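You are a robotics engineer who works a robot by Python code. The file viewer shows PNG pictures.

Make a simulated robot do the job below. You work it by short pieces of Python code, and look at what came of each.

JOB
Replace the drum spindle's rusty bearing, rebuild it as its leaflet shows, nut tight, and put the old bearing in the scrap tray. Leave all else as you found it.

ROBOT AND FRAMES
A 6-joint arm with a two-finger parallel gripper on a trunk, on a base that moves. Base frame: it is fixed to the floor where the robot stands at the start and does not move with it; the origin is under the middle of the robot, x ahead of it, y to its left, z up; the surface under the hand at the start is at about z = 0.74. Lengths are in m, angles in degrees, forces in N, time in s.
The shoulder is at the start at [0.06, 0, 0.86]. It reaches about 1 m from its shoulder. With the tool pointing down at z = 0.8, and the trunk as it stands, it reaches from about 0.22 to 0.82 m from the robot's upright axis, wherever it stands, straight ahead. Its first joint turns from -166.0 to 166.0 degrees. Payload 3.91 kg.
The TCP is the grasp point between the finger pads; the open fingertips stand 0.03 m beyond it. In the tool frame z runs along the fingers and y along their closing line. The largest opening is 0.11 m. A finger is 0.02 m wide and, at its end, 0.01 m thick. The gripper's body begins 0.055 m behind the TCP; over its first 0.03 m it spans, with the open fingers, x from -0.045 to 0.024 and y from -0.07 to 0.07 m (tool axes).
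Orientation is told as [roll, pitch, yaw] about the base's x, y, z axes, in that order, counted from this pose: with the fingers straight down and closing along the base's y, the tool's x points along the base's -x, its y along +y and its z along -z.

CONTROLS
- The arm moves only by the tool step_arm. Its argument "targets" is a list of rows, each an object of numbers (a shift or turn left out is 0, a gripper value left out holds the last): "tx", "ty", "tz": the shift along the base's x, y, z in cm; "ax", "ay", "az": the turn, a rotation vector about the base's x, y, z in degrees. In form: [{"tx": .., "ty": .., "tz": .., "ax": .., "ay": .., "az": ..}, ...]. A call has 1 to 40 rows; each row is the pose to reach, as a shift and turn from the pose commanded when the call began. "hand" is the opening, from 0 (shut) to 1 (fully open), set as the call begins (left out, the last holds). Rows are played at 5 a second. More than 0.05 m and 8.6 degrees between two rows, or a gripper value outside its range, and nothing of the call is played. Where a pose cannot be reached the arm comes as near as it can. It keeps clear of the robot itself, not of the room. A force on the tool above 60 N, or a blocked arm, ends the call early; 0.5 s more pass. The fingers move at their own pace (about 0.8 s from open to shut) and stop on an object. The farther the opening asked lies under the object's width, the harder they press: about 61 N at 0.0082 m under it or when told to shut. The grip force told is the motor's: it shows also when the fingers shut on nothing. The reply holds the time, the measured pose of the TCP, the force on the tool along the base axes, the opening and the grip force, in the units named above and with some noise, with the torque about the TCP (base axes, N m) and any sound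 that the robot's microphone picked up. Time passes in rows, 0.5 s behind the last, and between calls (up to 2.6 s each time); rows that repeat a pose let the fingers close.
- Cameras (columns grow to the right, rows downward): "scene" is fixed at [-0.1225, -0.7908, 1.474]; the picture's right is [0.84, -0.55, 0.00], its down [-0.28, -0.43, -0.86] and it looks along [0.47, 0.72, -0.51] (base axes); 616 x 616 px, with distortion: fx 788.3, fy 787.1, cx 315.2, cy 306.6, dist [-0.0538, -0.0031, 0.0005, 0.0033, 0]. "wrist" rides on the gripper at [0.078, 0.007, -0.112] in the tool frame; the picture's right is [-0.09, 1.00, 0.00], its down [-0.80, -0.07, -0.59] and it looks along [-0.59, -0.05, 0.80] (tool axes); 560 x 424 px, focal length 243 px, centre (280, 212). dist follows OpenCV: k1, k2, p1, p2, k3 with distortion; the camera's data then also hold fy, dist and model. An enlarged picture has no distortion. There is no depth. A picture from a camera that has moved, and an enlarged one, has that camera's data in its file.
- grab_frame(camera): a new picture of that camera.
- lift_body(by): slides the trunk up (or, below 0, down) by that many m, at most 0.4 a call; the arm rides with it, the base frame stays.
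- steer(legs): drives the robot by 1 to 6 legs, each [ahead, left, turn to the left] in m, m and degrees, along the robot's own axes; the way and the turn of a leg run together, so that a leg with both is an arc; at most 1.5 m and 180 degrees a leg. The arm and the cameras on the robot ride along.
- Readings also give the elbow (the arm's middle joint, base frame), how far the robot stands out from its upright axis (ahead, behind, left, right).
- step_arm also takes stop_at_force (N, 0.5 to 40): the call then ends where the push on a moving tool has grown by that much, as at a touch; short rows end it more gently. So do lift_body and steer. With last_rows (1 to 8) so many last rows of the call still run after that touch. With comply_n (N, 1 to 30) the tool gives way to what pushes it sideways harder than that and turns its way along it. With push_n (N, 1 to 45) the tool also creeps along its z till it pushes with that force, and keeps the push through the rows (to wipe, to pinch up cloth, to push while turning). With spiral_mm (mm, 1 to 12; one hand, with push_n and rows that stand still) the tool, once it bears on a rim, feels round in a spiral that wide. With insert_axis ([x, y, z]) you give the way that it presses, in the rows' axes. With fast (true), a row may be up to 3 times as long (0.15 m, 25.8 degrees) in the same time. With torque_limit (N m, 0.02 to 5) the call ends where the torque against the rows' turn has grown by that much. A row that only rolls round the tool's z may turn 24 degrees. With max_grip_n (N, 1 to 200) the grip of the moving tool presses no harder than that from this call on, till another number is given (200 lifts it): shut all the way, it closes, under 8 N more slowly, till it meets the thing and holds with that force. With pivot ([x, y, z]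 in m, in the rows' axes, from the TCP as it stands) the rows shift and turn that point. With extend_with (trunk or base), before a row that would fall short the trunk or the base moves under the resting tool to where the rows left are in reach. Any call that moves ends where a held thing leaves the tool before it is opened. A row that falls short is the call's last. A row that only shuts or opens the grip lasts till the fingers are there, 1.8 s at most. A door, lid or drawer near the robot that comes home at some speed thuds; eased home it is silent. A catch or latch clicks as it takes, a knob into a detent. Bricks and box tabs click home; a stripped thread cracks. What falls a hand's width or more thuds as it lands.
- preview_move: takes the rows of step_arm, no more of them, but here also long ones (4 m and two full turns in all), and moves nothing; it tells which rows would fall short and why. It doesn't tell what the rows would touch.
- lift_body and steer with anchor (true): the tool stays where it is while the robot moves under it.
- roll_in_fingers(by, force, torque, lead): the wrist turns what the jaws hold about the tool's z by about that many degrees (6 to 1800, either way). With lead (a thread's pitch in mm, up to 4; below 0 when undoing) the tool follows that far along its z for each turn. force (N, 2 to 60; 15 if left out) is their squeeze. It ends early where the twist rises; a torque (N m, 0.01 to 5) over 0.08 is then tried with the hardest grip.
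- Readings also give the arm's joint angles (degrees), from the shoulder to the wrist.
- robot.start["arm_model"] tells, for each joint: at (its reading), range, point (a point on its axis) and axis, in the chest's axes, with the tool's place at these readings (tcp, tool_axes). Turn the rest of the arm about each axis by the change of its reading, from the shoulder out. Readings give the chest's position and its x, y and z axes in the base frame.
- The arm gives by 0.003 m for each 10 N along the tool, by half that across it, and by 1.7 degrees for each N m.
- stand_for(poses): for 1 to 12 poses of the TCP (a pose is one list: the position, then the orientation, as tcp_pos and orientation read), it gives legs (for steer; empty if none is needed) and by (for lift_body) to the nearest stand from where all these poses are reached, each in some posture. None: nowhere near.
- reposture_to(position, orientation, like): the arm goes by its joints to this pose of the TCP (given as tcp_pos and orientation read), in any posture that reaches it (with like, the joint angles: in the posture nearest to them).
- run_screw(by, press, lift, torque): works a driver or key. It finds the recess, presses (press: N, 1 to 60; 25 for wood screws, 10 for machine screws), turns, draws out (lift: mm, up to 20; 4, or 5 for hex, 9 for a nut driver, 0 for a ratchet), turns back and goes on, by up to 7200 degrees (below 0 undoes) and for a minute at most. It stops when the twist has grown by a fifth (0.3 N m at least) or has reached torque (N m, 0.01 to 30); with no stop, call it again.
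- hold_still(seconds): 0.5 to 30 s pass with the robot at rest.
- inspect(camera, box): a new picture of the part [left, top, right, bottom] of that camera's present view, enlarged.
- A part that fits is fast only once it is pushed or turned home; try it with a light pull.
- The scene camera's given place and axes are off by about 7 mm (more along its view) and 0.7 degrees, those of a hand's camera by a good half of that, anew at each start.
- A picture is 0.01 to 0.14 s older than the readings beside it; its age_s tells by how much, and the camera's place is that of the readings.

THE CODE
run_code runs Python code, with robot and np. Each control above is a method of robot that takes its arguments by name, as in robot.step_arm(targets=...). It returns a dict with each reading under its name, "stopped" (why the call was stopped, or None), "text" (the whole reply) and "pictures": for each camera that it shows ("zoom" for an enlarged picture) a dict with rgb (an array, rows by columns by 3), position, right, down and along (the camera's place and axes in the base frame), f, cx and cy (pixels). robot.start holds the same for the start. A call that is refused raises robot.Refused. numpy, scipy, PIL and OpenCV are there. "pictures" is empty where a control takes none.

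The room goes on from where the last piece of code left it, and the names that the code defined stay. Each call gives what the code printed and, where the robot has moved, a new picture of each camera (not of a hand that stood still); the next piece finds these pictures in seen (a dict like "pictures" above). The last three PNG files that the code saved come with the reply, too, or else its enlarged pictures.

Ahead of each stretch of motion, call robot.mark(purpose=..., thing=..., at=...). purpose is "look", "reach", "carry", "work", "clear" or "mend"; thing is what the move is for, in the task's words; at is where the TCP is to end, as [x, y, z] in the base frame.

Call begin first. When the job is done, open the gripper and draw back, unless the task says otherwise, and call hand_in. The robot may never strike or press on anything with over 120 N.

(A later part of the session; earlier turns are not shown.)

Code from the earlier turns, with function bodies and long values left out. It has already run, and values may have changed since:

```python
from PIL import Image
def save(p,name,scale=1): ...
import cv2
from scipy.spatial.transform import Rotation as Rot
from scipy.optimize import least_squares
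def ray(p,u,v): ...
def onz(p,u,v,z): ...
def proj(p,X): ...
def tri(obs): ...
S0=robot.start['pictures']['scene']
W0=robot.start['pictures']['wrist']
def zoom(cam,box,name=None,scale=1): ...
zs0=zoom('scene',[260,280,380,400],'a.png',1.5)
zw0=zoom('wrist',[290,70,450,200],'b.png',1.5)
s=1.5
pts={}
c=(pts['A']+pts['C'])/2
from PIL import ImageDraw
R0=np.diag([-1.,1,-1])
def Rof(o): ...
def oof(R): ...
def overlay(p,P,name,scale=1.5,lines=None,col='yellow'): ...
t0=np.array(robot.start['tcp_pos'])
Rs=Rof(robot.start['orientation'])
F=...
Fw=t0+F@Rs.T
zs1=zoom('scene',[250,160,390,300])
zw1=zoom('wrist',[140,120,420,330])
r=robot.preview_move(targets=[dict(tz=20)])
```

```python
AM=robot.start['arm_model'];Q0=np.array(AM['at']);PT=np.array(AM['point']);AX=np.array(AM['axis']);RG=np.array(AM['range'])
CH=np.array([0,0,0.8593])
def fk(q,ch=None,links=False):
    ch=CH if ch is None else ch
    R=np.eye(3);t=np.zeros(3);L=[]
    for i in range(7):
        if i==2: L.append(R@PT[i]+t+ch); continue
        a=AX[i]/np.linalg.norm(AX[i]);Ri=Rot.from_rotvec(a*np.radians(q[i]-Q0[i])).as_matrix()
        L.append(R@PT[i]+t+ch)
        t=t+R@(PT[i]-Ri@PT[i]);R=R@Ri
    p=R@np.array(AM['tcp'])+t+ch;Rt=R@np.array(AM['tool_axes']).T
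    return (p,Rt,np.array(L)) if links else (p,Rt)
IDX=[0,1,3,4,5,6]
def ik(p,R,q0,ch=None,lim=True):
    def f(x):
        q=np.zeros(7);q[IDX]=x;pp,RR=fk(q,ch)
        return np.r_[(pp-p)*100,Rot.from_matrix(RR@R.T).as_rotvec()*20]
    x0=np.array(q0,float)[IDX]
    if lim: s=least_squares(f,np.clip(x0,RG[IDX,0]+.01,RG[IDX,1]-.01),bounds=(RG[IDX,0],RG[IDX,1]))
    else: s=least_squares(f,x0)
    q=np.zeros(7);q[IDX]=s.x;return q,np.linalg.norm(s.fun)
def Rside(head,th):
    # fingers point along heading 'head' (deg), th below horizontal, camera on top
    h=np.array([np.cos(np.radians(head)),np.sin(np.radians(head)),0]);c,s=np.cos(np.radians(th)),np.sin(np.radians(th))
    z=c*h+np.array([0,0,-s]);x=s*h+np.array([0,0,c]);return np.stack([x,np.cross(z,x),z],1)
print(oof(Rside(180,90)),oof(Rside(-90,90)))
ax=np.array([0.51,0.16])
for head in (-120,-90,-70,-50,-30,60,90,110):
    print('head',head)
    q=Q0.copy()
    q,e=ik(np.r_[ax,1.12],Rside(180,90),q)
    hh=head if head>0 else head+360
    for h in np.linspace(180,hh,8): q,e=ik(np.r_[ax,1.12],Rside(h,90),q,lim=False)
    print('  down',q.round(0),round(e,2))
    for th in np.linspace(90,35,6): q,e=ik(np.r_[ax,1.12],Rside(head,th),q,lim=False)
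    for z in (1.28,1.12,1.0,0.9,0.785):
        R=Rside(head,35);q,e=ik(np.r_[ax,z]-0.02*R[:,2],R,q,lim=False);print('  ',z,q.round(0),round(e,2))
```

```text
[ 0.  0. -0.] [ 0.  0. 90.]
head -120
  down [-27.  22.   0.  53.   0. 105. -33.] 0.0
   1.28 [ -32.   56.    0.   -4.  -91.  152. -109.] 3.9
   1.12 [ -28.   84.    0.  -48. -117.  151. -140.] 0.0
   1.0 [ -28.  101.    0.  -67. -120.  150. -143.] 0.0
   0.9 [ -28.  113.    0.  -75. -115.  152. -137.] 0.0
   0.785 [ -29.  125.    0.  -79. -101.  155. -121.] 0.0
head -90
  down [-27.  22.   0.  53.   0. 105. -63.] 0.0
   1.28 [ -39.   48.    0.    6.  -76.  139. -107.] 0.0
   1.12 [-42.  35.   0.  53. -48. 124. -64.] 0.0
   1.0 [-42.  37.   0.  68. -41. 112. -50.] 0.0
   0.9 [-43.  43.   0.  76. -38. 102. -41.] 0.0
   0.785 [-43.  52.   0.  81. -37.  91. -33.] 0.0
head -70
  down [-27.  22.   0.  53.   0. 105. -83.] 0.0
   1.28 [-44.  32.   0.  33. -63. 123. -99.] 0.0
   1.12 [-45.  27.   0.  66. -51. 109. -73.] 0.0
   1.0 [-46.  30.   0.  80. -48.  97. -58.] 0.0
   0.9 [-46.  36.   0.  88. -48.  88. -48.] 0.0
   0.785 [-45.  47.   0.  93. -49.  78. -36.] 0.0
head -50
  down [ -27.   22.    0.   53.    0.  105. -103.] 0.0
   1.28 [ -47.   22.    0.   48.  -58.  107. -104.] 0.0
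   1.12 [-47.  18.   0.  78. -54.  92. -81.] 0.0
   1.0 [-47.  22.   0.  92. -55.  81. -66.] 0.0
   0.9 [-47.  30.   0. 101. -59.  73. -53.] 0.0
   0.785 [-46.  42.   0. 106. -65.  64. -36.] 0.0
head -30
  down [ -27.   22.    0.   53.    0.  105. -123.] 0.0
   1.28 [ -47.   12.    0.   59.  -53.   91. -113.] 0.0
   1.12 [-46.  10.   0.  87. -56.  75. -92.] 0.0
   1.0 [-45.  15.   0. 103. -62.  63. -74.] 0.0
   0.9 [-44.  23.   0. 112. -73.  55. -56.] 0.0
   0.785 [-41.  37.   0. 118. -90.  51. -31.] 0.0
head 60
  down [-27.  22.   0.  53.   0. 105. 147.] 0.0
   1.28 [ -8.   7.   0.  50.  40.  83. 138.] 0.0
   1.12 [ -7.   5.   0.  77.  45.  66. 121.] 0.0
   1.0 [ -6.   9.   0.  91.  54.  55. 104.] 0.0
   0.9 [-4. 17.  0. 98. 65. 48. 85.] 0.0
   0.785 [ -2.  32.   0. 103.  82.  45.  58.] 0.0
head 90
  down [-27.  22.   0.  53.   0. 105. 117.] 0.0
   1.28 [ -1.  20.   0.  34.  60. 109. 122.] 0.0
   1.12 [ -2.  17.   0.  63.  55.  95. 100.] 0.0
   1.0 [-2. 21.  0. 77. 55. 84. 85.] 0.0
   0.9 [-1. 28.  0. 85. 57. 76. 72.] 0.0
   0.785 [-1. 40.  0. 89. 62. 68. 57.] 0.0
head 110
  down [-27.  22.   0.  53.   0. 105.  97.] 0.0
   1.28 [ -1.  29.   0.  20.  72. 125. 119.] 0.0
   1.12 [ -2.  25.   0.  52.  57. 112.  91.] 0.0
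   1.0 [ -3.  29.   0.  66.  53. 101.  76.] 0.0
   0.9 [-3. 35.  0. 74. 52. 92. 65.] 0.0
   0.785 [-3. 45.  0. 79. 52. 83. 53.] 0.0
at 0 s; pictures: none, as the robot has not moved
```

```python
CAMT=np.array([0.078,0.007,-0.112])
def axes(p): return np.stack([p['right'],p['down'],p['along']],1).astype(float)
def orth(M):
    u,_,vt=np.linalg.svd(M);return u@vt
RCT=Rs.T@orth(axes(W0))   # camera axes in the tool frame
def toolpose(p):
    R=orth(axes(p))@RCT.T; return np.array(p['position'])-R@CAMT,R
CAL={'scene':np.zeros(6),'wrist':np.zeros(6)}
def which(p): return 'scene' if np.linalg.norm(np.array(p['position'])-S0['position'])<1e-3 else 'wrist'
def cor(p,cal=None):
    c=(cal or CAL)[which(p)];A=orth(axes(p));q=dict(p)
    q['position']=np.array(p['position'])+A@c[3:]
    B=A@Rot.from_rotvec(c[:3]).as_matrix();q['right'],q['down'],q['along']=B.T
    return q
OBS=[]  # (picture, name or ('tool',pose,fn), u, v, sigma)
def addobs(p,name,u,v,s=1,sig=0.5):
    f0=788.3 if which(p)=='scene' else 242.9
    OBS.append(({k:x for k,x in p.items() if k!='rgb'},name,u/s,v/s,sig*p['f']/f0))
def fing(tp,w,sx,sy): return ('tool',tp,w,sx,sy)
tp0=toolpose(W0);print(tp0)
for (sx,sy,u,v) in [(1,1,341,680),(-1,1,410,661),(1,-1,625,878)]: addobs(zs1,fing(tp0,0.11,sx,sy),u,v,1.5)
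for (sx,sy,u,v) in [(-1,-1,224,326),(1,-1,191,231),(-1,1,870,279),(1,1,882,177)]: addobs(zw1,fing(tp0,0.11,sx,sy),u,v,2)
for n,a,b in [('A',(107,377),(677,194)),('C',(791,538),(149,527)),('D',(284,647),(247,132))]:
    addobs(zs0,n,*a,1.5);addobs(zw0,n,*b,1.5)
PRI={'A':(2,0.756,0.01),'C':(2,0.756,0.01),'D':(2,0.756,0.01)}
PTS={}
def bundle(verbose=True):
    names=sorted({o[1] for o in OBS if isinstance(o[1],str)})
    x0=np.r_[CAL['scene'],CAL['wrist'],0.0092,0.03]
    for n in names:
        if n not in PTS: PTS[n]=tri([(cor(o[0]),o[2],o[3]) for o in OBS if isinstance(o[1],str) and o[1]==n])[0]
        x0=np.r_[x0,PTS[n]]
    def f(x,raw=False):
        cal={'scene':x[:6],'wrist':x[6:12]};P={n:x[14+3*i:17+3*i] for i,n in enumerate(names)};r=[]
        for p,n,u,v,sg in OBS:
            if isinstance(n,str): X=P[n]
            else: _,(t,R),w,sx,sy=n;X=t+R@np.array([sx*x[12],sy*w/2,x[13]])
            r+=list((proj(cor(p,cal),X)[0]-[u,v])/sg)
        if raw: return np.array(r).reshape(-1,2)
        r+=list(x[:3]/np.radians(0.7))+list(x[3:6]/[0.007,0.007,0.01])+list(x[6:9]/np.radians(0.4))+list(x[9:12]/0.004)
        r+=[(x[12]-0.0095)/0.001,(x[13]-0.03)/0.001]
        for n,(i,m,s_) in PRI.items(): r.append((P[n][i]-m)/s_)
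        if all(k in P for k in 'ACD'): r+=[(P['A'][2]-P['C'][2])/0.0003,(P['A'][2]-P['D'][2])/0.0003]
        return np.array(r)
    s_=least_squares(f,x0,x_scale=0.001,loss='soft_l1',f_scale=2);x=s_.x
    CAL['scene']=x[:6];CAL['wrist']=x[6:12]
    cov=np.linalg.inv(s_.jac.T@s_.jac);sd=np.sqrt(np.diag(cov))
    for i,n in enumerate(names): PTS[n]=x[14+3*i:17+3*i]
    if verbose:
        for k,o in (('scene',0),('wrist',6)): print(k,np.degrees(CAL[k][:3]),CAL[k][3:]*1000,'sd',np.degrees(sd[o:o+3]).round(2),(sd[o+3:o+6]*1000).round(1))
        print('finger',x[12:14])
        for i,n in enumerate(names): print(n,PTS[n],(sd[14+3*i:17+3*i]*1000).round(1))
        rr=f(x,True);print('rms',np.sqrt((rr**2).mean()),'worst',[(i,OBS[i][1] if isinstance(OBS[i][1],str) else 'f',rr[i].round(1)) for i in np.argsort(-np.abs(rr).max(1))[:4]])
bundle()
c=(PTS['A']+PTS['C'])/2;print(c)
def circ(c,r,z,n=48): a=np.linspace(0,2*np.pi,n+1);return np.stack([c[0]+r*np.cos(a),c[1]+r*np.sin(a),np.full(n+1,z)],1)
for z in np.arange(0.98,1.12,0.01): print(round(z,2),proj(cor(W0),[c[0],c[1],z]),proj(cor(zs1),[c[0],c[1],z])*1.5)
overlay(cor(zs1),None,'a.png',lines=[circ(c,0.045,z) for z in (0.98,1.0,1.02)])
```

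```text
(array([0.4492, 0.0422, 0.9751]), array([[-1.,  0., -0.],
       [-0.,  1., -0.],
       [-0.,  0., -1.]]))
scene [0.8358 0.1253 0.1922] [-1.1873 -4.3296  6.3387] sd [0.27 0.25 0.33] [5.1 5.4 8.3]
wrist [ 0.0041  0.2077 -0.0819] [ 3.216  -1.9652  1.2223] sd [0.31 0.33 0.16] [1.1 1.  0.9]
finger [0.0092 0.0298]
A [0.466  0.2306 0.7531] [1.4 2.3 2.6]
C [0.5543 0.0909 0.7531] [2.  1.5 2.6]
D [0.441  0.1163 0.7531] [1.3 1.4 2.6]
rms 0.23377039347994505 worst [(np.int64(9), 'C', array([-0.6,  0.2])), (np.int64(10), 'C', array([-0.2,  0.6])), (np.int64(11), 'D', array([0.4, 0.1])), (np.int64(7), 'A', array([ 0.3, -0.2]))]
[0.5101 0.1607 0.7531]
0.98 [[459.4127 275.2154]] [[443.9907 374.9376]]
0.99 [[468.8448 287.9061]] [[443.9681 335.9301]]
1.0 [[479.3198 301.9999]] [[443.9454 296.6022]]
1.01 [[491.0208 317.7433]] [[443.9225 256.9499]]
1.02 [[504.1763 335.4438]] [[443.8994 216.9693]]
1.03 [[519.0756 355.4905]] [[443.8761 176.6562]]
1.04 [[536.09  378.383]] [[443.8526 136.0065]]
1.05 [[555.7043 404.7736]] [[443.8289  95.016 ]]
1.06 [[578.5637 435.5305]] [[443.805   53.6802]]
1.07 [[605.5462 471.8349]] [[443.7809  11.995 ]]
1.08 [[637.8778 515.3365]] [[443.7566 -30.0443]]
1.09 [[677.3243 568.4109]] [[443.7321 -72.4421]]
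1.1 [[726.5246 634.6088]] [[ 443.7073 -115.2031]]
1.11 [[789.6065 719.4843]] [[ 443.6824 -158.3319]]
1.12 [[873.4101 832.2402]] [[ 443.6573 -201.8332]]
at 0 s; pictures: a.png
```

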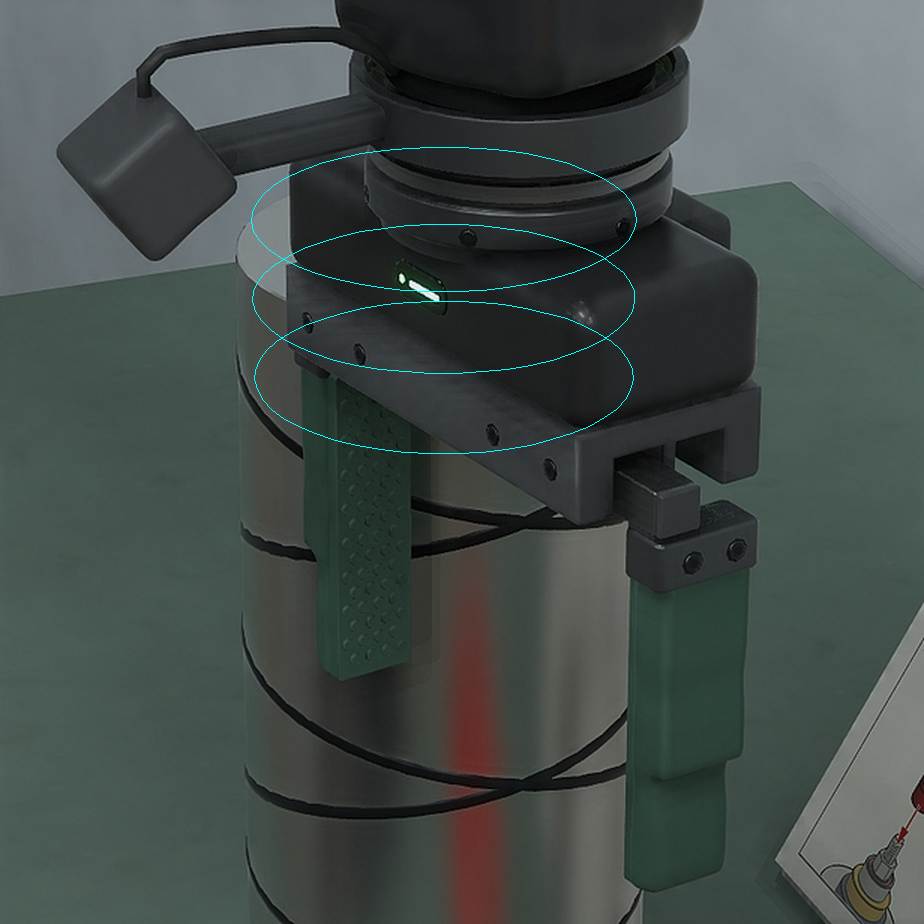

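```python
from scipy.spatial.transform import Slerp
LOG=[]
ST={}
def upd(r,show=True):
    ST['r']=r
    p=r['pictures'].get('wrist') if r.get('pictures') else None
    if p is None: p=robot.grab_frame(camera='wrist')['pictures']['wrist']
    ST['w']=p;ST['p'],ST['R']=toolpose(p)
    ST['s']=r['pictures'].get('scene') if r.get('pictures') else None
    LOG.append({k:v for k,v in r.items() if k!='pictures'})
    if show:
        print('t',r.get('time_s'),'stopped:',r['stopped'],'| tcp',ST['p'],'read',r.get('tcp_pos'),'ori',oof(ST['R']).round(2),'\n  F',r.get('wrist_force'),'T',r.get('wrist_torque'),'w',r.get('gripper_width'),'grip',r.get('grip_force'),'q',r.get('joint angles'))
        known={'stopped','text','pictures','time_s','tcp_pos','orientation','wrist_force','wrist_torque','gripper_width','grip_force','joint angles','elbow','trunk travel left (down, up)','robot x, y, heading','stands out','chest position','chest axes'}
        ex={k:v for k,v in r.items() if k not in known}
        if ex: print('  ',ex)
    return r
ST['p'],ST['R']=tp0;ST['r']=robot.start
def plan(wps,v=0.04,w=7.5,blend=0.04,p0=None,R0_=None,acc=0.35,vend=None):
    p0=ST['p'] if p0 is None else p0;R0_=ST['R'] if R0_ is None else R0_
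    P=[np.array(p0)]+[np.array(a[0],float) for a in wps];Rl=[R0_]
    for a in wps: Rl.append(Rl[-1] if a[1] is None else a[1])
    # dense path with rounded corners
    L=[max(np.linalg.norm(P[i+1]-P[i]),1e-6) for i in range(len(P)-1)]
    U=np.concatenate([np.linspace(i,i+1,200,endpoint=False) for i in range(len(L))]+[[len(L)]])
    X=np.stack([np.interp(U,range(len(P)),[p[k] for p in P]) for k in range(3)],1)
    for i in range(1,len(P)-1):
        b=blend[i-1] if hasattr(blend,'__len__') else blend
        a0=min(b/L[i-1],0.5 if i>1 else 0.95);a1=min(b/L[i],0.5 if i<len(P)-2 else 0.95)
        if b<=0: continue
        A=P[i]+(P[i-1]-P[i])*a0;B=P[i]+(P[i+1]-P[i])*a1
        m=(U>=i-a0)&(U<=i+a1);t=np.where(U[m]<i,0.5*(U[m]-i+a0)/a0,0.5+0.5*(U[m]-i)/a1)[:,None]
        X[m]=(1-t)**2*A+2*t*(1-t)*P[i]+t*t*B
    RR=Slerp(range(len(P)),Rot.from_matrix(np.array(Rl)))(U)
    vs=np.array(v if hasattr(v,'__len__') else [v]*len(L))[np.minimum(U[:-1].astype(int),len(L)-1)]
    dl=np.linalg.norm(np.diff(X,axis=0),axis=1);da=np.degrees((RR[1:]*RR[:-1].inv()).magnitude())
    vm=vs.max();ds=np.maximum(dl/vm,da/w)+1e-9      # rows at full speed
    lim=ds/(np.maximum(dl/vs,da/w)+1e-9);sp=np.r_[0.15,np.minimum(lim[1:],lim[:-1]),0.1 if vend is None else vend]
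    for i in range(1,len(sp)): sp[i]=min(sp[i],np.sqrt(sp[i-1]**2+2*acc*ds[i-1]))
    for i in range(len(sp)-2,-1,-1): sp[i]=min(sp[i],np.sqrt(sp[i+1]**2+2*acc*ds[i]))
    T=np.r_[0,np.cumsum(ds/(0.5*(sp[1:]+sp[:-1])))];n=int(np.ceil(T[-1]))
    tt=np.linspace(0,T[-1],n+1)[1:];uu=np.interp(tt,T,U)
    Xs=np.stack([np.interp(uu,U,X[:,k]) for k in range(3)],1);Rr=Slerp(range(len(P)),Rot.from_matrix(np.array(Rl)))(np.clip(uu,0,len(L)))
    rows=[]
    for x,r_ in zip(Xs,Rr):
        d=(x-p0)*100;a=(r_*Rot.from_matrix(R0_).inv()).as_rotvec(degrees=True)
        rows.append(dict(tx=float(d[0]),ty=float(d[1]),tz=float(d[2]),ax=float(a[0]),ay=float(a[1]),az=float(a[2])))
    return rows,Xs,Rr
def go(wps,hand=None,v=0.04,w=7.5,blend=0.04,check=True,show=True,extra=0,p0=None,R0_=None,**kw):
    rows,Xs,Rr=plan(wps,v,w,blend,p0,R0_);rows+= [rows[-1]]*extra
    assert len(rows)<=40,len(rows)
    if check:
        t=robot.preview_move(targets=rows)['text']
        if 'every row is in reach' not in t: print('PREVIEW',t);raise RuntimeError('not in reach')
    if hand is not None: kw['hand']=float(hand)
    return upd(robot.step_arm(targets=rows,**kw),show)
RD=Rside(180,90)
robot.mark(purpose='reach',thing='cap',at=[0.455,0.09,1.175])
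r=go([([0.446,0.040,1.12],RD),([0.455,0.09,1.175],RD)],blend=0.06)
print(r['text'])
```

```text
t 2.1 stopped: None | tcp [0.4548 0.0908 1.1765] read [0.4552, 0.0903, 1.1763] ori [-0.07 -0.03 -0.05] 
  F [0.0, 0.0, -0.8] T [-0.03, 0.0, -0.01] w 0.1099 grip 0.1 q [-22.3, 12.9, 0.0, 54.8, 0.0, 112.4, 22.2]
   {"joints allow a turn about the tool's z of": [150.0, -190.0]}
time_s: 2.1
tcp_pos: [0.4552, 0.0903, 1.1763]
orientation: [-0.1, 0.1, 0.0]
wrist_force: [0.0, 0.0, -0.8]
wrist_torque: [-0.03, 0.0, -0.01]
gripper_width: 0.1099
grip_force: 0.1
joint angles: [-22.3, 12.9, 0.0, 54.8, 0.0, 112.4, 22.2]
elbow: [0.1053, 0.0184, 1.287]
joints allow a turn about the tool's z of: [150.0, -190.0]
trunk travel left (down, up): [-0.275, 0.265]
robot x, y, heading: [0.0016, 0.0006, -0.1]
stands out: [0.502, 0.28, 0.28, 0.28]
chest position: [-0.0002, -0.0006, 0.8593]
chest axes: [[1.0, 0.0, -0.0005], [0.0, 1.0, -0.0003], [0.0005, 0.0003, 1.0]]
at 2 s; pictures: scene, wrist
```

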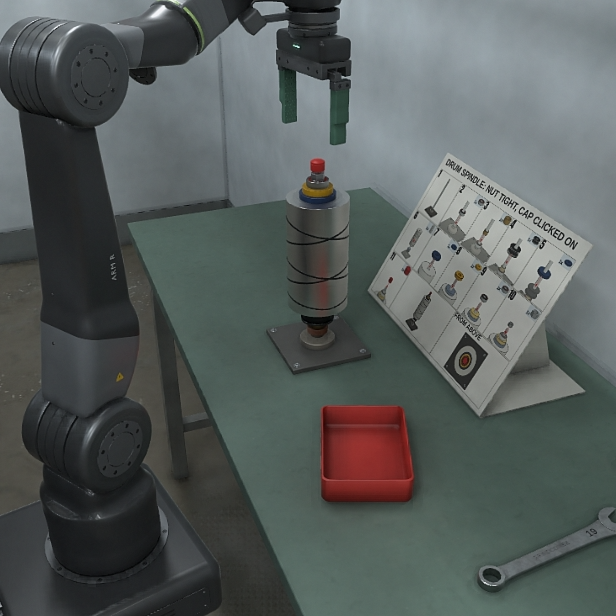

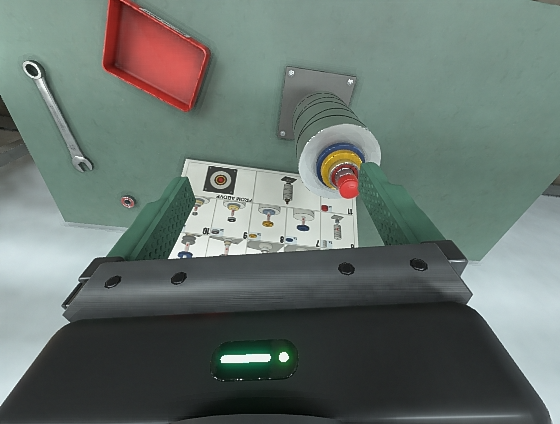

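```python
W1=ST['w'];S1=ST['s'];tp1=toolpose(W1)
zs2=zoom('scene',[266,130,369,233],'a.png',1.5)
zw2=zoom('wrist',[265,55,420,210],'b.png',2)
zs3=zoom('scene',[255,35,375,155],'c.png',1.5)
```

```text
at 2 s; pictures: a.png, b.png, c.png
```

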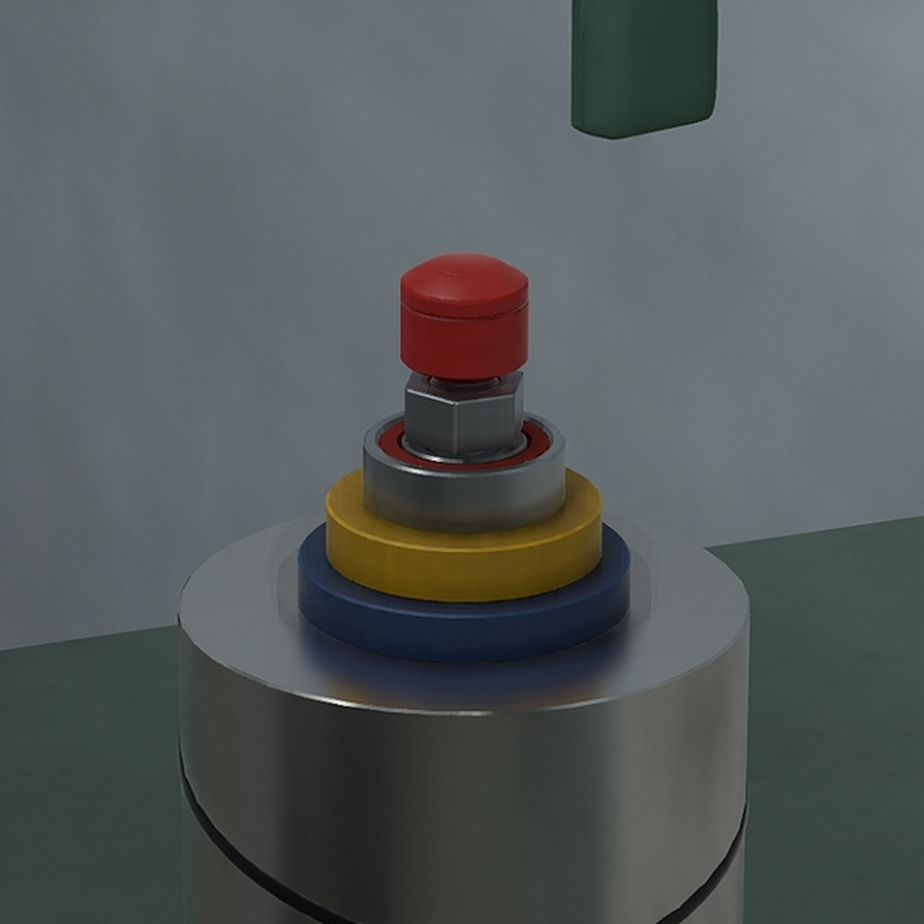

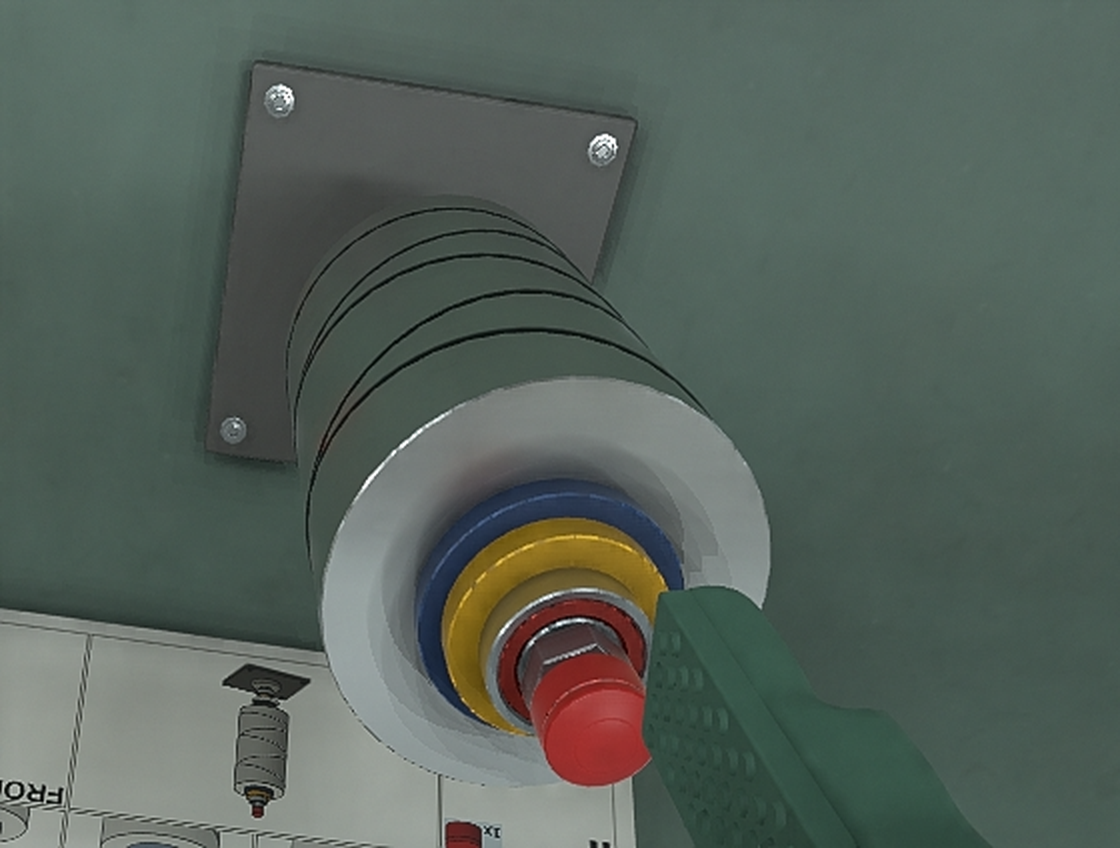

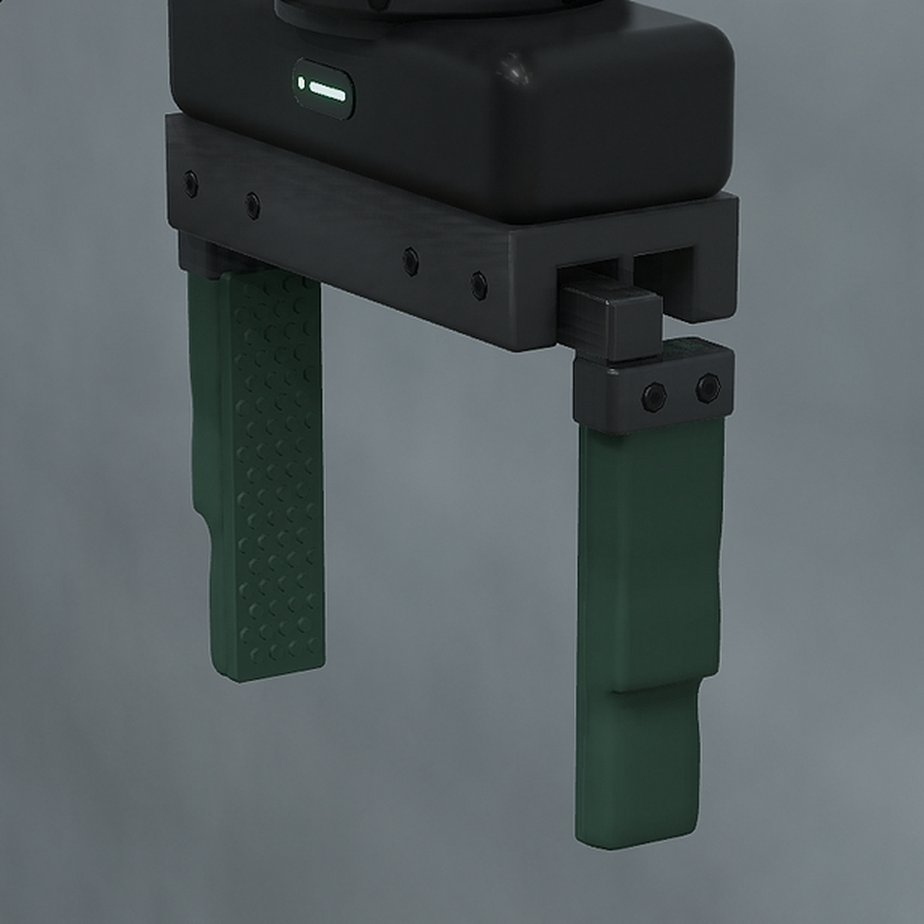

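```python
zw3=zoom('wrist',[10,50,150,220],'a.png',2)
zw4=zoom('wrist',[170,140,370,260],'b.png',2)
zs4=zoom('scene',[420,310,540,430],'c.png',1.5)
```

```text
at 2 s; pictures: a.png, b.png, c.png
```

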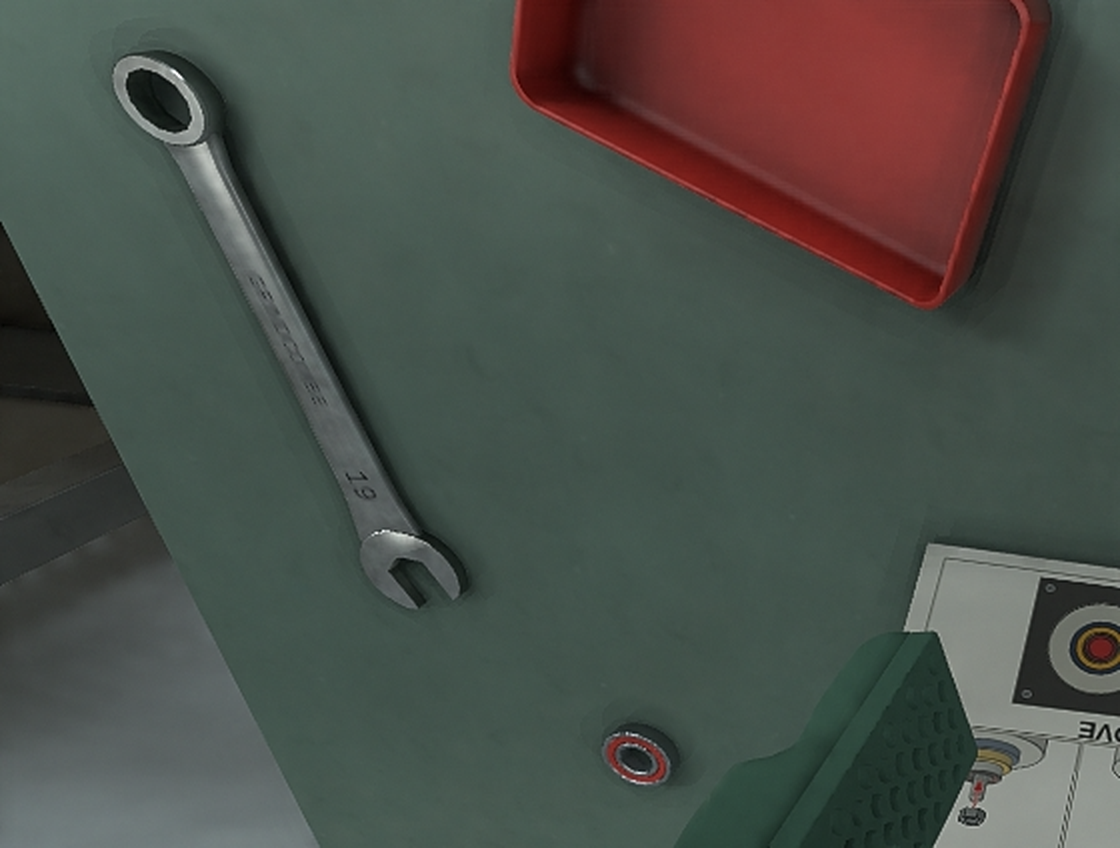

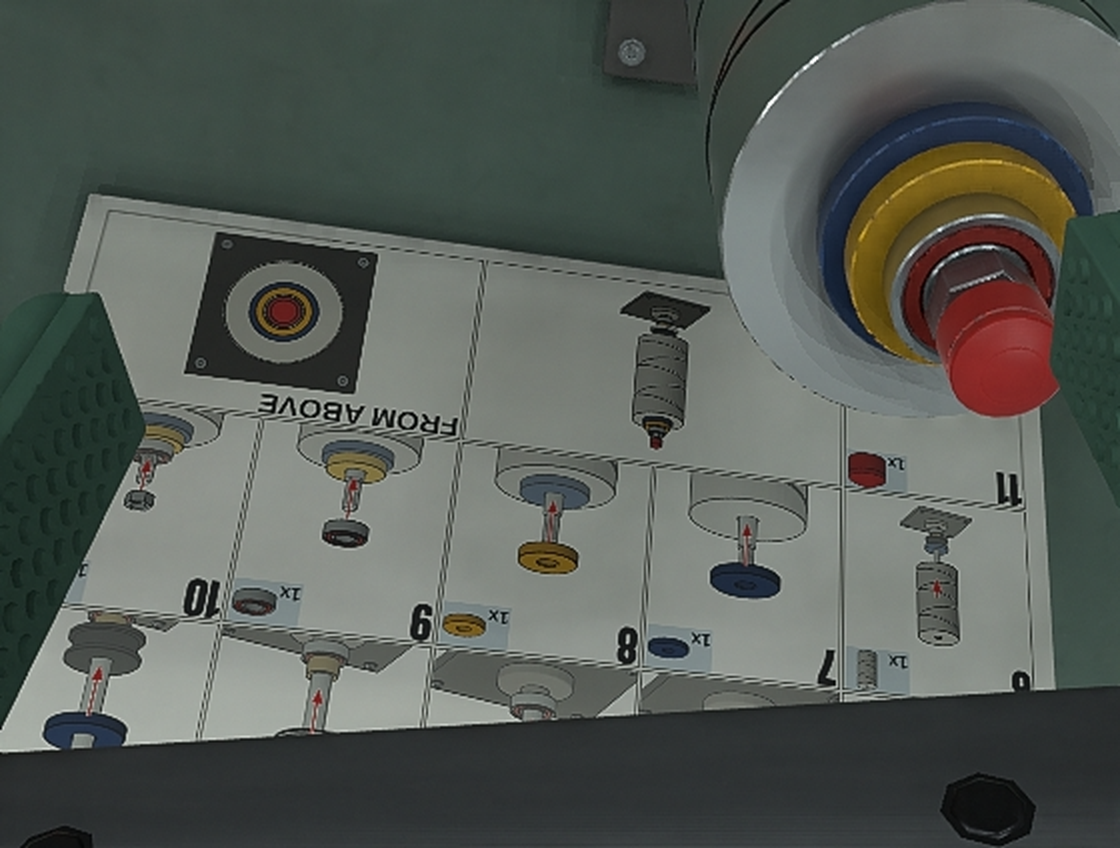

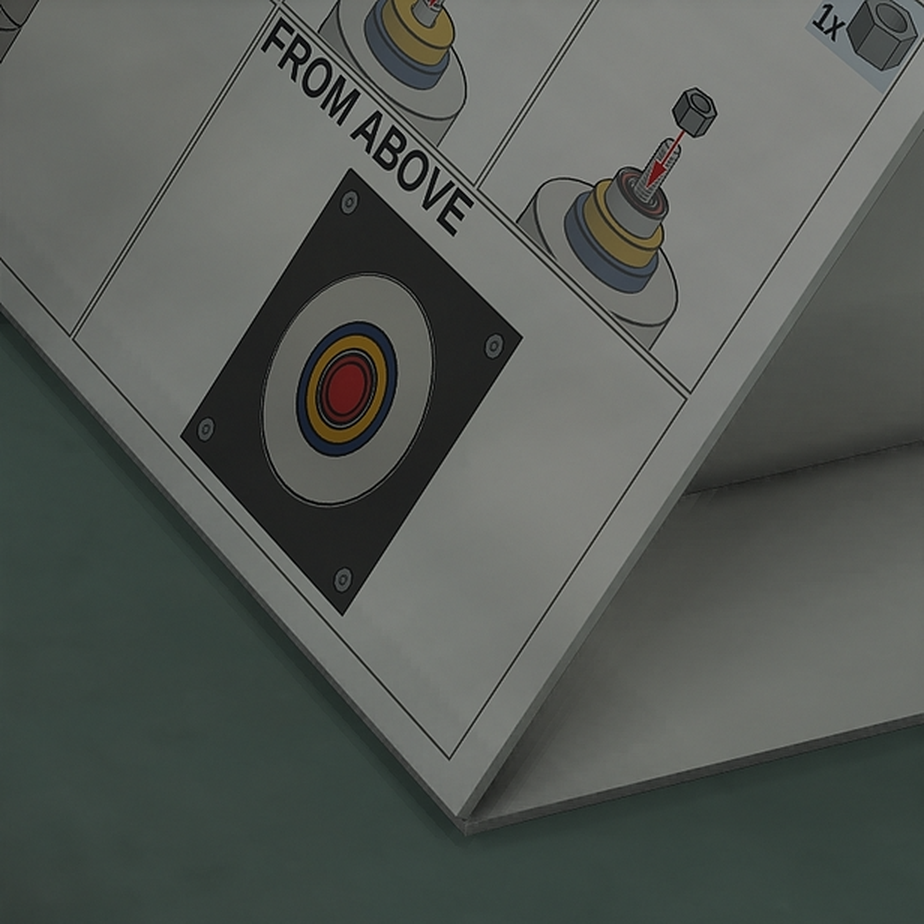

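```python
zs5=zoom('scene',[456,456,616,616])
for n,a,b,c_ in [('L1',(343,580),(227,244),(288,408)),('L2',(206,429),(363,263),(422,423)),('L3',(494,346),(201,363),(262,539)),('L4',(350,202),(343,381),None)]:
    addobs(zs4,n,*a,1.5,0.3);addobs(zw4,n,*b,2,0.3)
    if c_: addobs(zw1,n,*c_,2,0.3)
addobs(zw3,'ring',158,100,2);addobs(zs5,'ring',208,681,1.5)
for n,a in [('D',(279,100)),('A',(603,150)),('C',(233,430))]: addobs(zw2,n,*a,2,0.3)
for (sx,sy,u,v) in [(1,1,238,683),(-1,1,325,666),(1,-1,576,841)]: addobs(zs3,fing(tp1,0.11,sx,sy),u,v,1.5)
bundle()
print((PTS['A']+PTS['C'])/2)
def fitcirc(obs,x0,fix={}):
    # obs: list of (picture, [(u,v)...], scale); x=(cx,cy,z,r)
    free=[i for i in range(4) if i not in fix]
    def full(y):
        x=np.array(x0,float);x[free]=y
        for k,v in fix.items(): x[k]=v
        return x
    def f(y):
        x=full(y);r=[]
        for p,uv,s in obs:
            pc=cor(p);C=proj(pc,circ(x,x[3],x[2],720));k=np.linalg.norm(x[:3]-pc['position'])/pc['f']*1000
            for u,v in uv:
                q=np.array([u,v])/s;i=min(np.argmin(np.linalg.norm(C-q,axis=1)),719);t=C[i+1]-C[i];t/=np.linalg.norm(t)
                r.append((t[0]*(q-C[i])[1]-t[1]*(q-C[i])[0])*k)
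        return np.array(r)
    s_=least_squares(f,np.array(x0,float)[free],x_scale=0.001,diff_step=1e-5);return full(s_.x),np.round(s_.fun,2)
print(fitcirc([(zs2,[(178,615),(464,714),(750,610),(300,697),(620,696),(250,535),(708,548)],1.5),(zw2,[(580,376),(770,540),(322,610),(400,447),(440,775),(710,418)],2)],[0.51,0.16,1.01,0.0475]))
```

```text
scene [0.572  0.4524 0.2323] [-8.0673 -8.8172 -7.778 ] sd [0.2  0.18 0.1 ] [3.7 4.2 2.6]
wrist [-0.1883  0.1787 -0.1385] [ 3.3471 -2.4696  0.9363] sd [0.11 0.15 0.12] [0.5 0.7 0.9]
finger [0.0093 0.0298]
A [0.4677 0.2327 0.749 ] [1.  1.1 1.7]
C [0.5574 0.0917 0.749 ] [1.2 0.9 1.7]
D [0.4421 0.1172 0.749 ] [0.9 0.8 1.7]
L1 [ 0.6228 -0.0867  0.7559] [1.2 0.8 1.5]
L2 [ 0.6364 -0.0304  0.7557] [1.2 0.8 1.6]
L3 [ 0.6511 -0.0933  0.8062] [1.2 0.8 1.4]
L4 [ 0.6648 -0.037   0.8062] [1.3 1.  1.6]
ring [ 0.3941 -0.3782  0.75  ] [1.5 1.2 2. ]
rms 0.3150689875599186 worst [(np.int64(11), 'D', array([0.8, 0.4])), (np.int64(12), 'D', array([ 0.7, -0.7])), (np.int64(21), 'L3', array([-0. ,  0.6])), (np.int64(10), 'C', array([0.4, 0.6]))]
[0.5125 0.1622 0.749 ]
(array([0.5129, 0.163 , 1.0124, 0.0498]), array([ 0.53, -0.23,  0.25,  0.35, -0.29, -0.23,  0.27, -0.11, -0.49, -0.17, -0.13, -0.  ,  0.2 ]))
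at 2 s; pictures: 033_zoom.png
```

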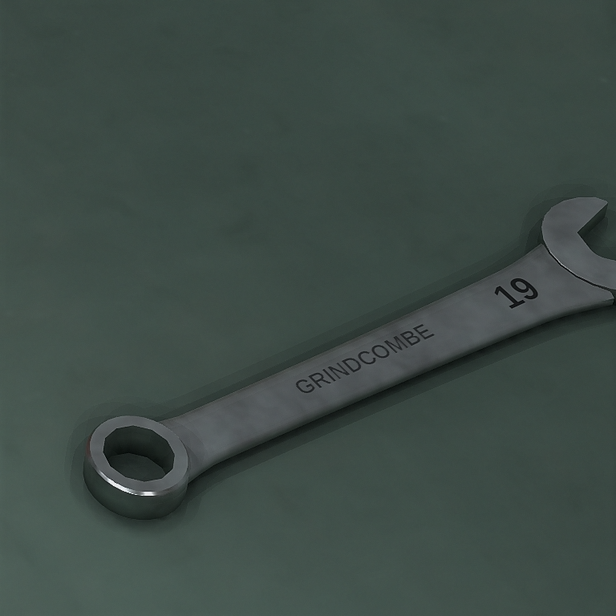

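```python
AXIS=np.array([0.5127,0.1627])
def zfront(p,u,v,s,r,c=None):
    c=AXIS if c is None else c
    o,d=ray(cor(p),u/s,v/s);D=np.linalg.norm(c-o[:2])-r;return o[2]+d[2]*D/np.linalg.norm(d[:2])
def rad(p,u1,u2,v,s,c=None):
    c=AXIS if c is None else c
    out=[]
    for u in (u1,u2):
        o,d=ray(cor(p),u/s,v/s);h=d[:2]/np.linalg.norm(d[:2]);e=c-o[:2];out.append(h[0]*e[1]-h[1]*e[0])
    return abs(out[0]-out[1]),(out[0]+out[1])/2
for n,u1,u2,v,vt,vb in [('cap',400.5,528.5,335,303,379),('bear',363,565.5,470,474,532),('yel',326,602,530,548,601),('blue',298,630,585,617,663),('drum',178,750,615,714,714)]:
    D,off=rad(zs2,u1,u2,v,1.5);print(n,'dia',round(D,4),'off',round(off,4),'top',round(zfront(zs2,464,vt,1.5,D/2),4),'bot',round(zfront(zs2,464,vb,1.5,D/2),4))
print('cap apex',zfront(zs2,464,258,1.5,0),'nut',zfront(zs2,455,401,1.5,0.0108),zfront(zs2,455,455,1.5,0.0108))
for n,u1,u2,v,vt,vb in [('drum',215,672,170,285,285),('pulley',315,568,290,343,355),('rusty',363,522,375,387,428),('boss',307,577,440,499,537)]:
    D,off=rad(zs0,u1,u2,v,1.5);print(n,'dia',round(D,4),'off',round(off,4),'top',round(zfront(zs0,443,vt,1.5,D/2),4),'bot',round(zfront(zs0,443,vb,1.5,D/2),4))
o,d=ray(cor(zs0),258/1.5,727/1.5);X=onz(cor(zw2),254/2,64/2,0.745);print('plate corner',X,'table z',o[2]+d[2]*np.linalg.norm(X[:2]-o[:2])/np.linalg.norm(d[:2]))
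print('new bearing',onz(cor(zw3),637/2,758/2,0.748))
# top view map
def topmap(p,z,name,x=(0.15,1.0),y=(-0.55,0.8),res=0.0015):
    xs=np.arange(x[1],x[0],-res);ys=np.arange(y[1],y[0],-res);XX,YY=np.meshgrid(xs,ys,indexing='ij')
    uv=proj(cor(p),np.stack([XX.ravel(),YY.ravel(),np.full(XX.size,z)],1)).reshape(*XX.shape,2).astype(np.float32)
    im=Image.fromarray(cv2.remap(np.asarray(p['rgb']).astype(np.uint8),uv[...,0]-.5,uv[...,1]-.5,cv2.INTER_LINEAR));d=ImageDraw.Draw(im)
    for a in np.arange(np.ceil(x[0]*10)/10,x[1],0.1): d.line([0,(x[1]-a)/res,im.width,(x[1]-a)/res],fill=(255,255,0));d.text((2,(x[1]-a)/res),'%.1f'%a)
    for b in np.arange(np.ceil(y[0]*10)/10,y[1],0.1): d.line([(y[1]-b)/res,0,(y[1]-b)/res,im.height],fill=(255,255,0));d.text(((y[1]-b)/res+2,2),'%.1f'%b)
    im.save(name)
topmap(W1,0.737,'a.png');topmap(S1,0.737,'b.png')
```

```text
cap dia 0.022 off -0.0001 top 1.0715 bot 1.0579
bear dia 0.0351 off -0.0001 top 1.0433 bot 1.0327
yel dia 0.0481 off -0.0001 top 1.0324 bot 1.0227
blue dia 0.0581 off -0.0001 top 1.0218 bot 1.0133
drum dia 0.1003 off -0.0001 top 1.0129 bot 1.0129
cap apex 1.075508644507314 nut 1.0538443479066153 1.0440626861394908
drum dia 0.1 off 0.0003 top 0.8236 bot 0.8236
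pulley dia 0.056 off -0.0001 top 0.7956 bot 0.7925
rusty dia 0.0355 off 0.0002 top 0.7779 bot 0.7672
boss dia 0.0607 off 0.0001 top 0.7567 bot 0.7467
plate corner [0.4307 0.1094 0.745 ] table z 0.7376304180727391
new bearing [ 0.7061 -0.3364  0.748 ]
Traceback (most recent call last):
  File "code15", line 27, in <module>
    topmap(W1,0.737,'a.png');topmap(S1,0.737,'b.png')
                             ~~~~~~^^^^^^^^^^^^^^^^^^
  File "code15", line 22, in topmap
    uv=proj(cor(p),np.stack([XX.ravel(),YY.ravel(),np.full(XX.size,z)],1)).reshape(*XX.shape,2).astype(np.float32)
            ~~~^^^
  File "code10", line 12, in cor
    c=(cal or CAL)[which(p)];A=orth(axes(p));q=dict(p)
                   ~~~~~^^^
  File "code10", line 10, in which
    def which(p): return 'scene' if np.linalg.norm(np.array(p['position'])-S0['position'])<1e-3 else 'wrist'
                                                            ~^^^^^^^^^^^^
TypeError: 'NoneType' object is not subscriptable
at 2 s; pictures: a.png
```

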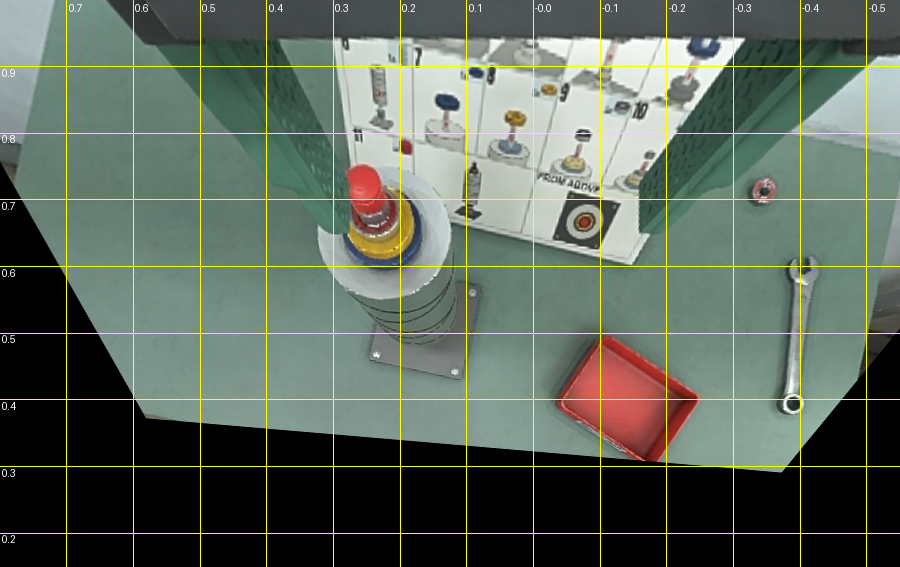

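```python
def scene(): 
    ST['s']=robot.grab_frame(camera='scene')['pictures']['scene'];return ST['s']
def Rdown(yaw): return Rside(180+yaw,90)
def look(cam,X,half,name=None,scale=1.5):
    p=(S0 if cam=='scene' else ST['w']);u,v=proj(cor(p),X)[0];W_,H_=(616,616) if cam=='scene' else (560,424)
    hx=half;hy=half*H_/W_;u=np.clip(u,hx,W_-hx);v=np.clip(v,hy,H_-hy)
    return zoom(cam,[int(round(u-hx)),int(round(v-hy)),int(round(u+hx)),int(round(v+hy))],name,scale)
YT=47.3;RT=Rdown(YT)
for n,(u,v) in dict(a=(128,222),b=(200,402),c=(300,612)).items(): print(n,onz(cor(S0),u,v,0.737))
for n,(u,v) in dict(tray1=(322,407),tray2=(403,407),tray3=(413,480),tray4=(321,480)).items(): print(n,onz(cor(S0),u,v,0.777))
robot.mark(purpose='reach',thing='cap',at=[*AXIS,1.0895])
r=go([([*AXIS,1.15],RT),([*AXIS,1.116],RT)],hand=0.04/0.11,blend=0.03)
za=look('scene',[*AXIS,1.07],52,'a.png');zb=look('wrist',[*AXIS,1.06],70,'b.png',2)
```

```text
a [0.439  0.8389 0.737 ]
b [0.2689 0.1289 0.737 ]
c [ 0.1848 -0.2875  0.737 ]
tray1 [ 0.3909 -0.03    0.777 ]
tray2 [ 0.4892 -0.0959  0.777 ]
tray3 [ 0.4017 -0.2231  0.777 ]
tray4 [ 0.3028 -0.1567  0.777 ]
t 5.3 stopped: None | tcp [0.5117 0.1613 1.1151] read [0.5114, 0.1617, 1.1141] ori [ 0.12 -0.15 47.13] 
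  F [0.4, 0.0, -0.8] T [-0.01, -0.01, -0.02] w 0.0402 grip 0.1 q [-27.4, 21.9, 0.0, 53.5, 0.2, 104.6, -19.8]
   {"joints allow a turn about the tool's z of": [190.0, -150.0]}
at 5 s; pictures: scene, wrist, a.png, b.png
```

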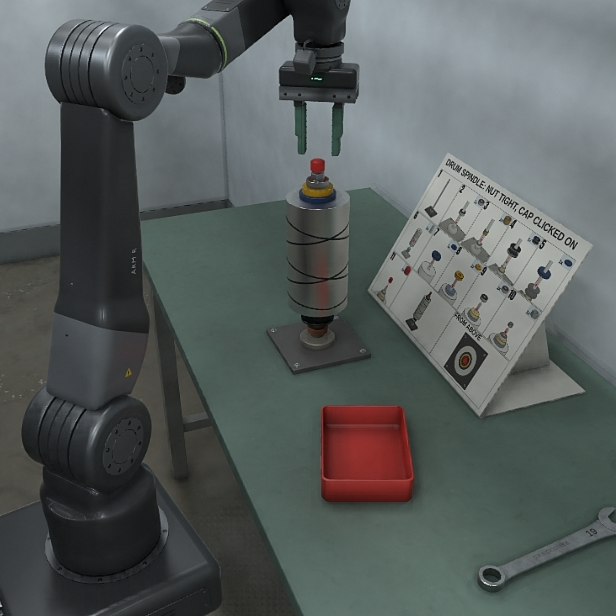

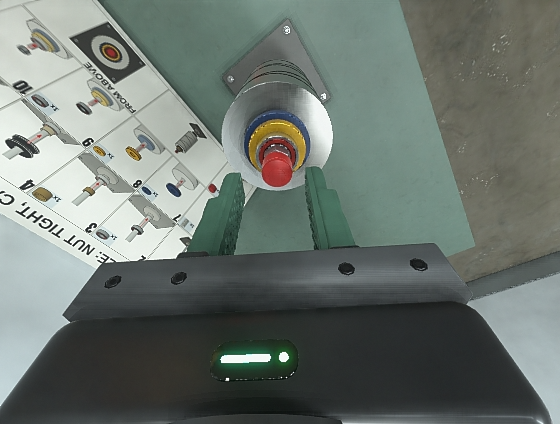

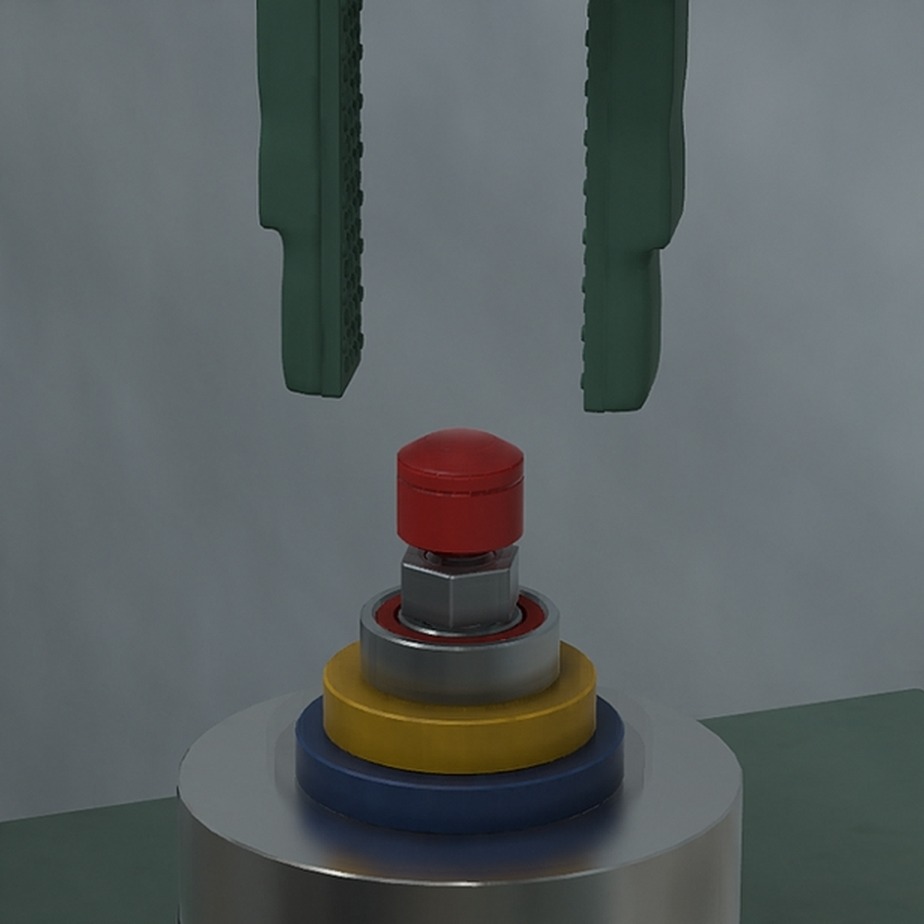

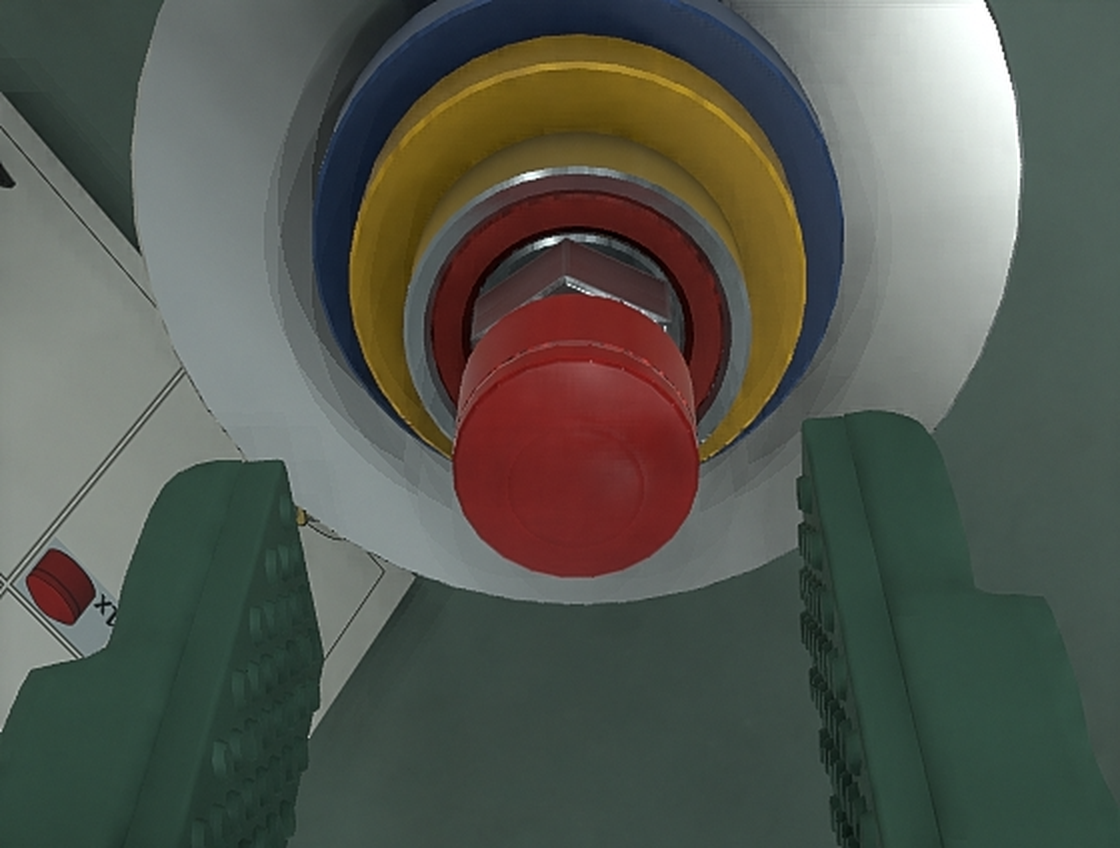

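```python
W2=ST['w'];tp2=toolpose(W2)
zc=zoom('wrist',[205,0,355,114],'a.png',2)
zd=zoom('wrist',[50,0,200,114],'b.png',2)
```

```text
at 5 s; pictures: a.png, b.png
```

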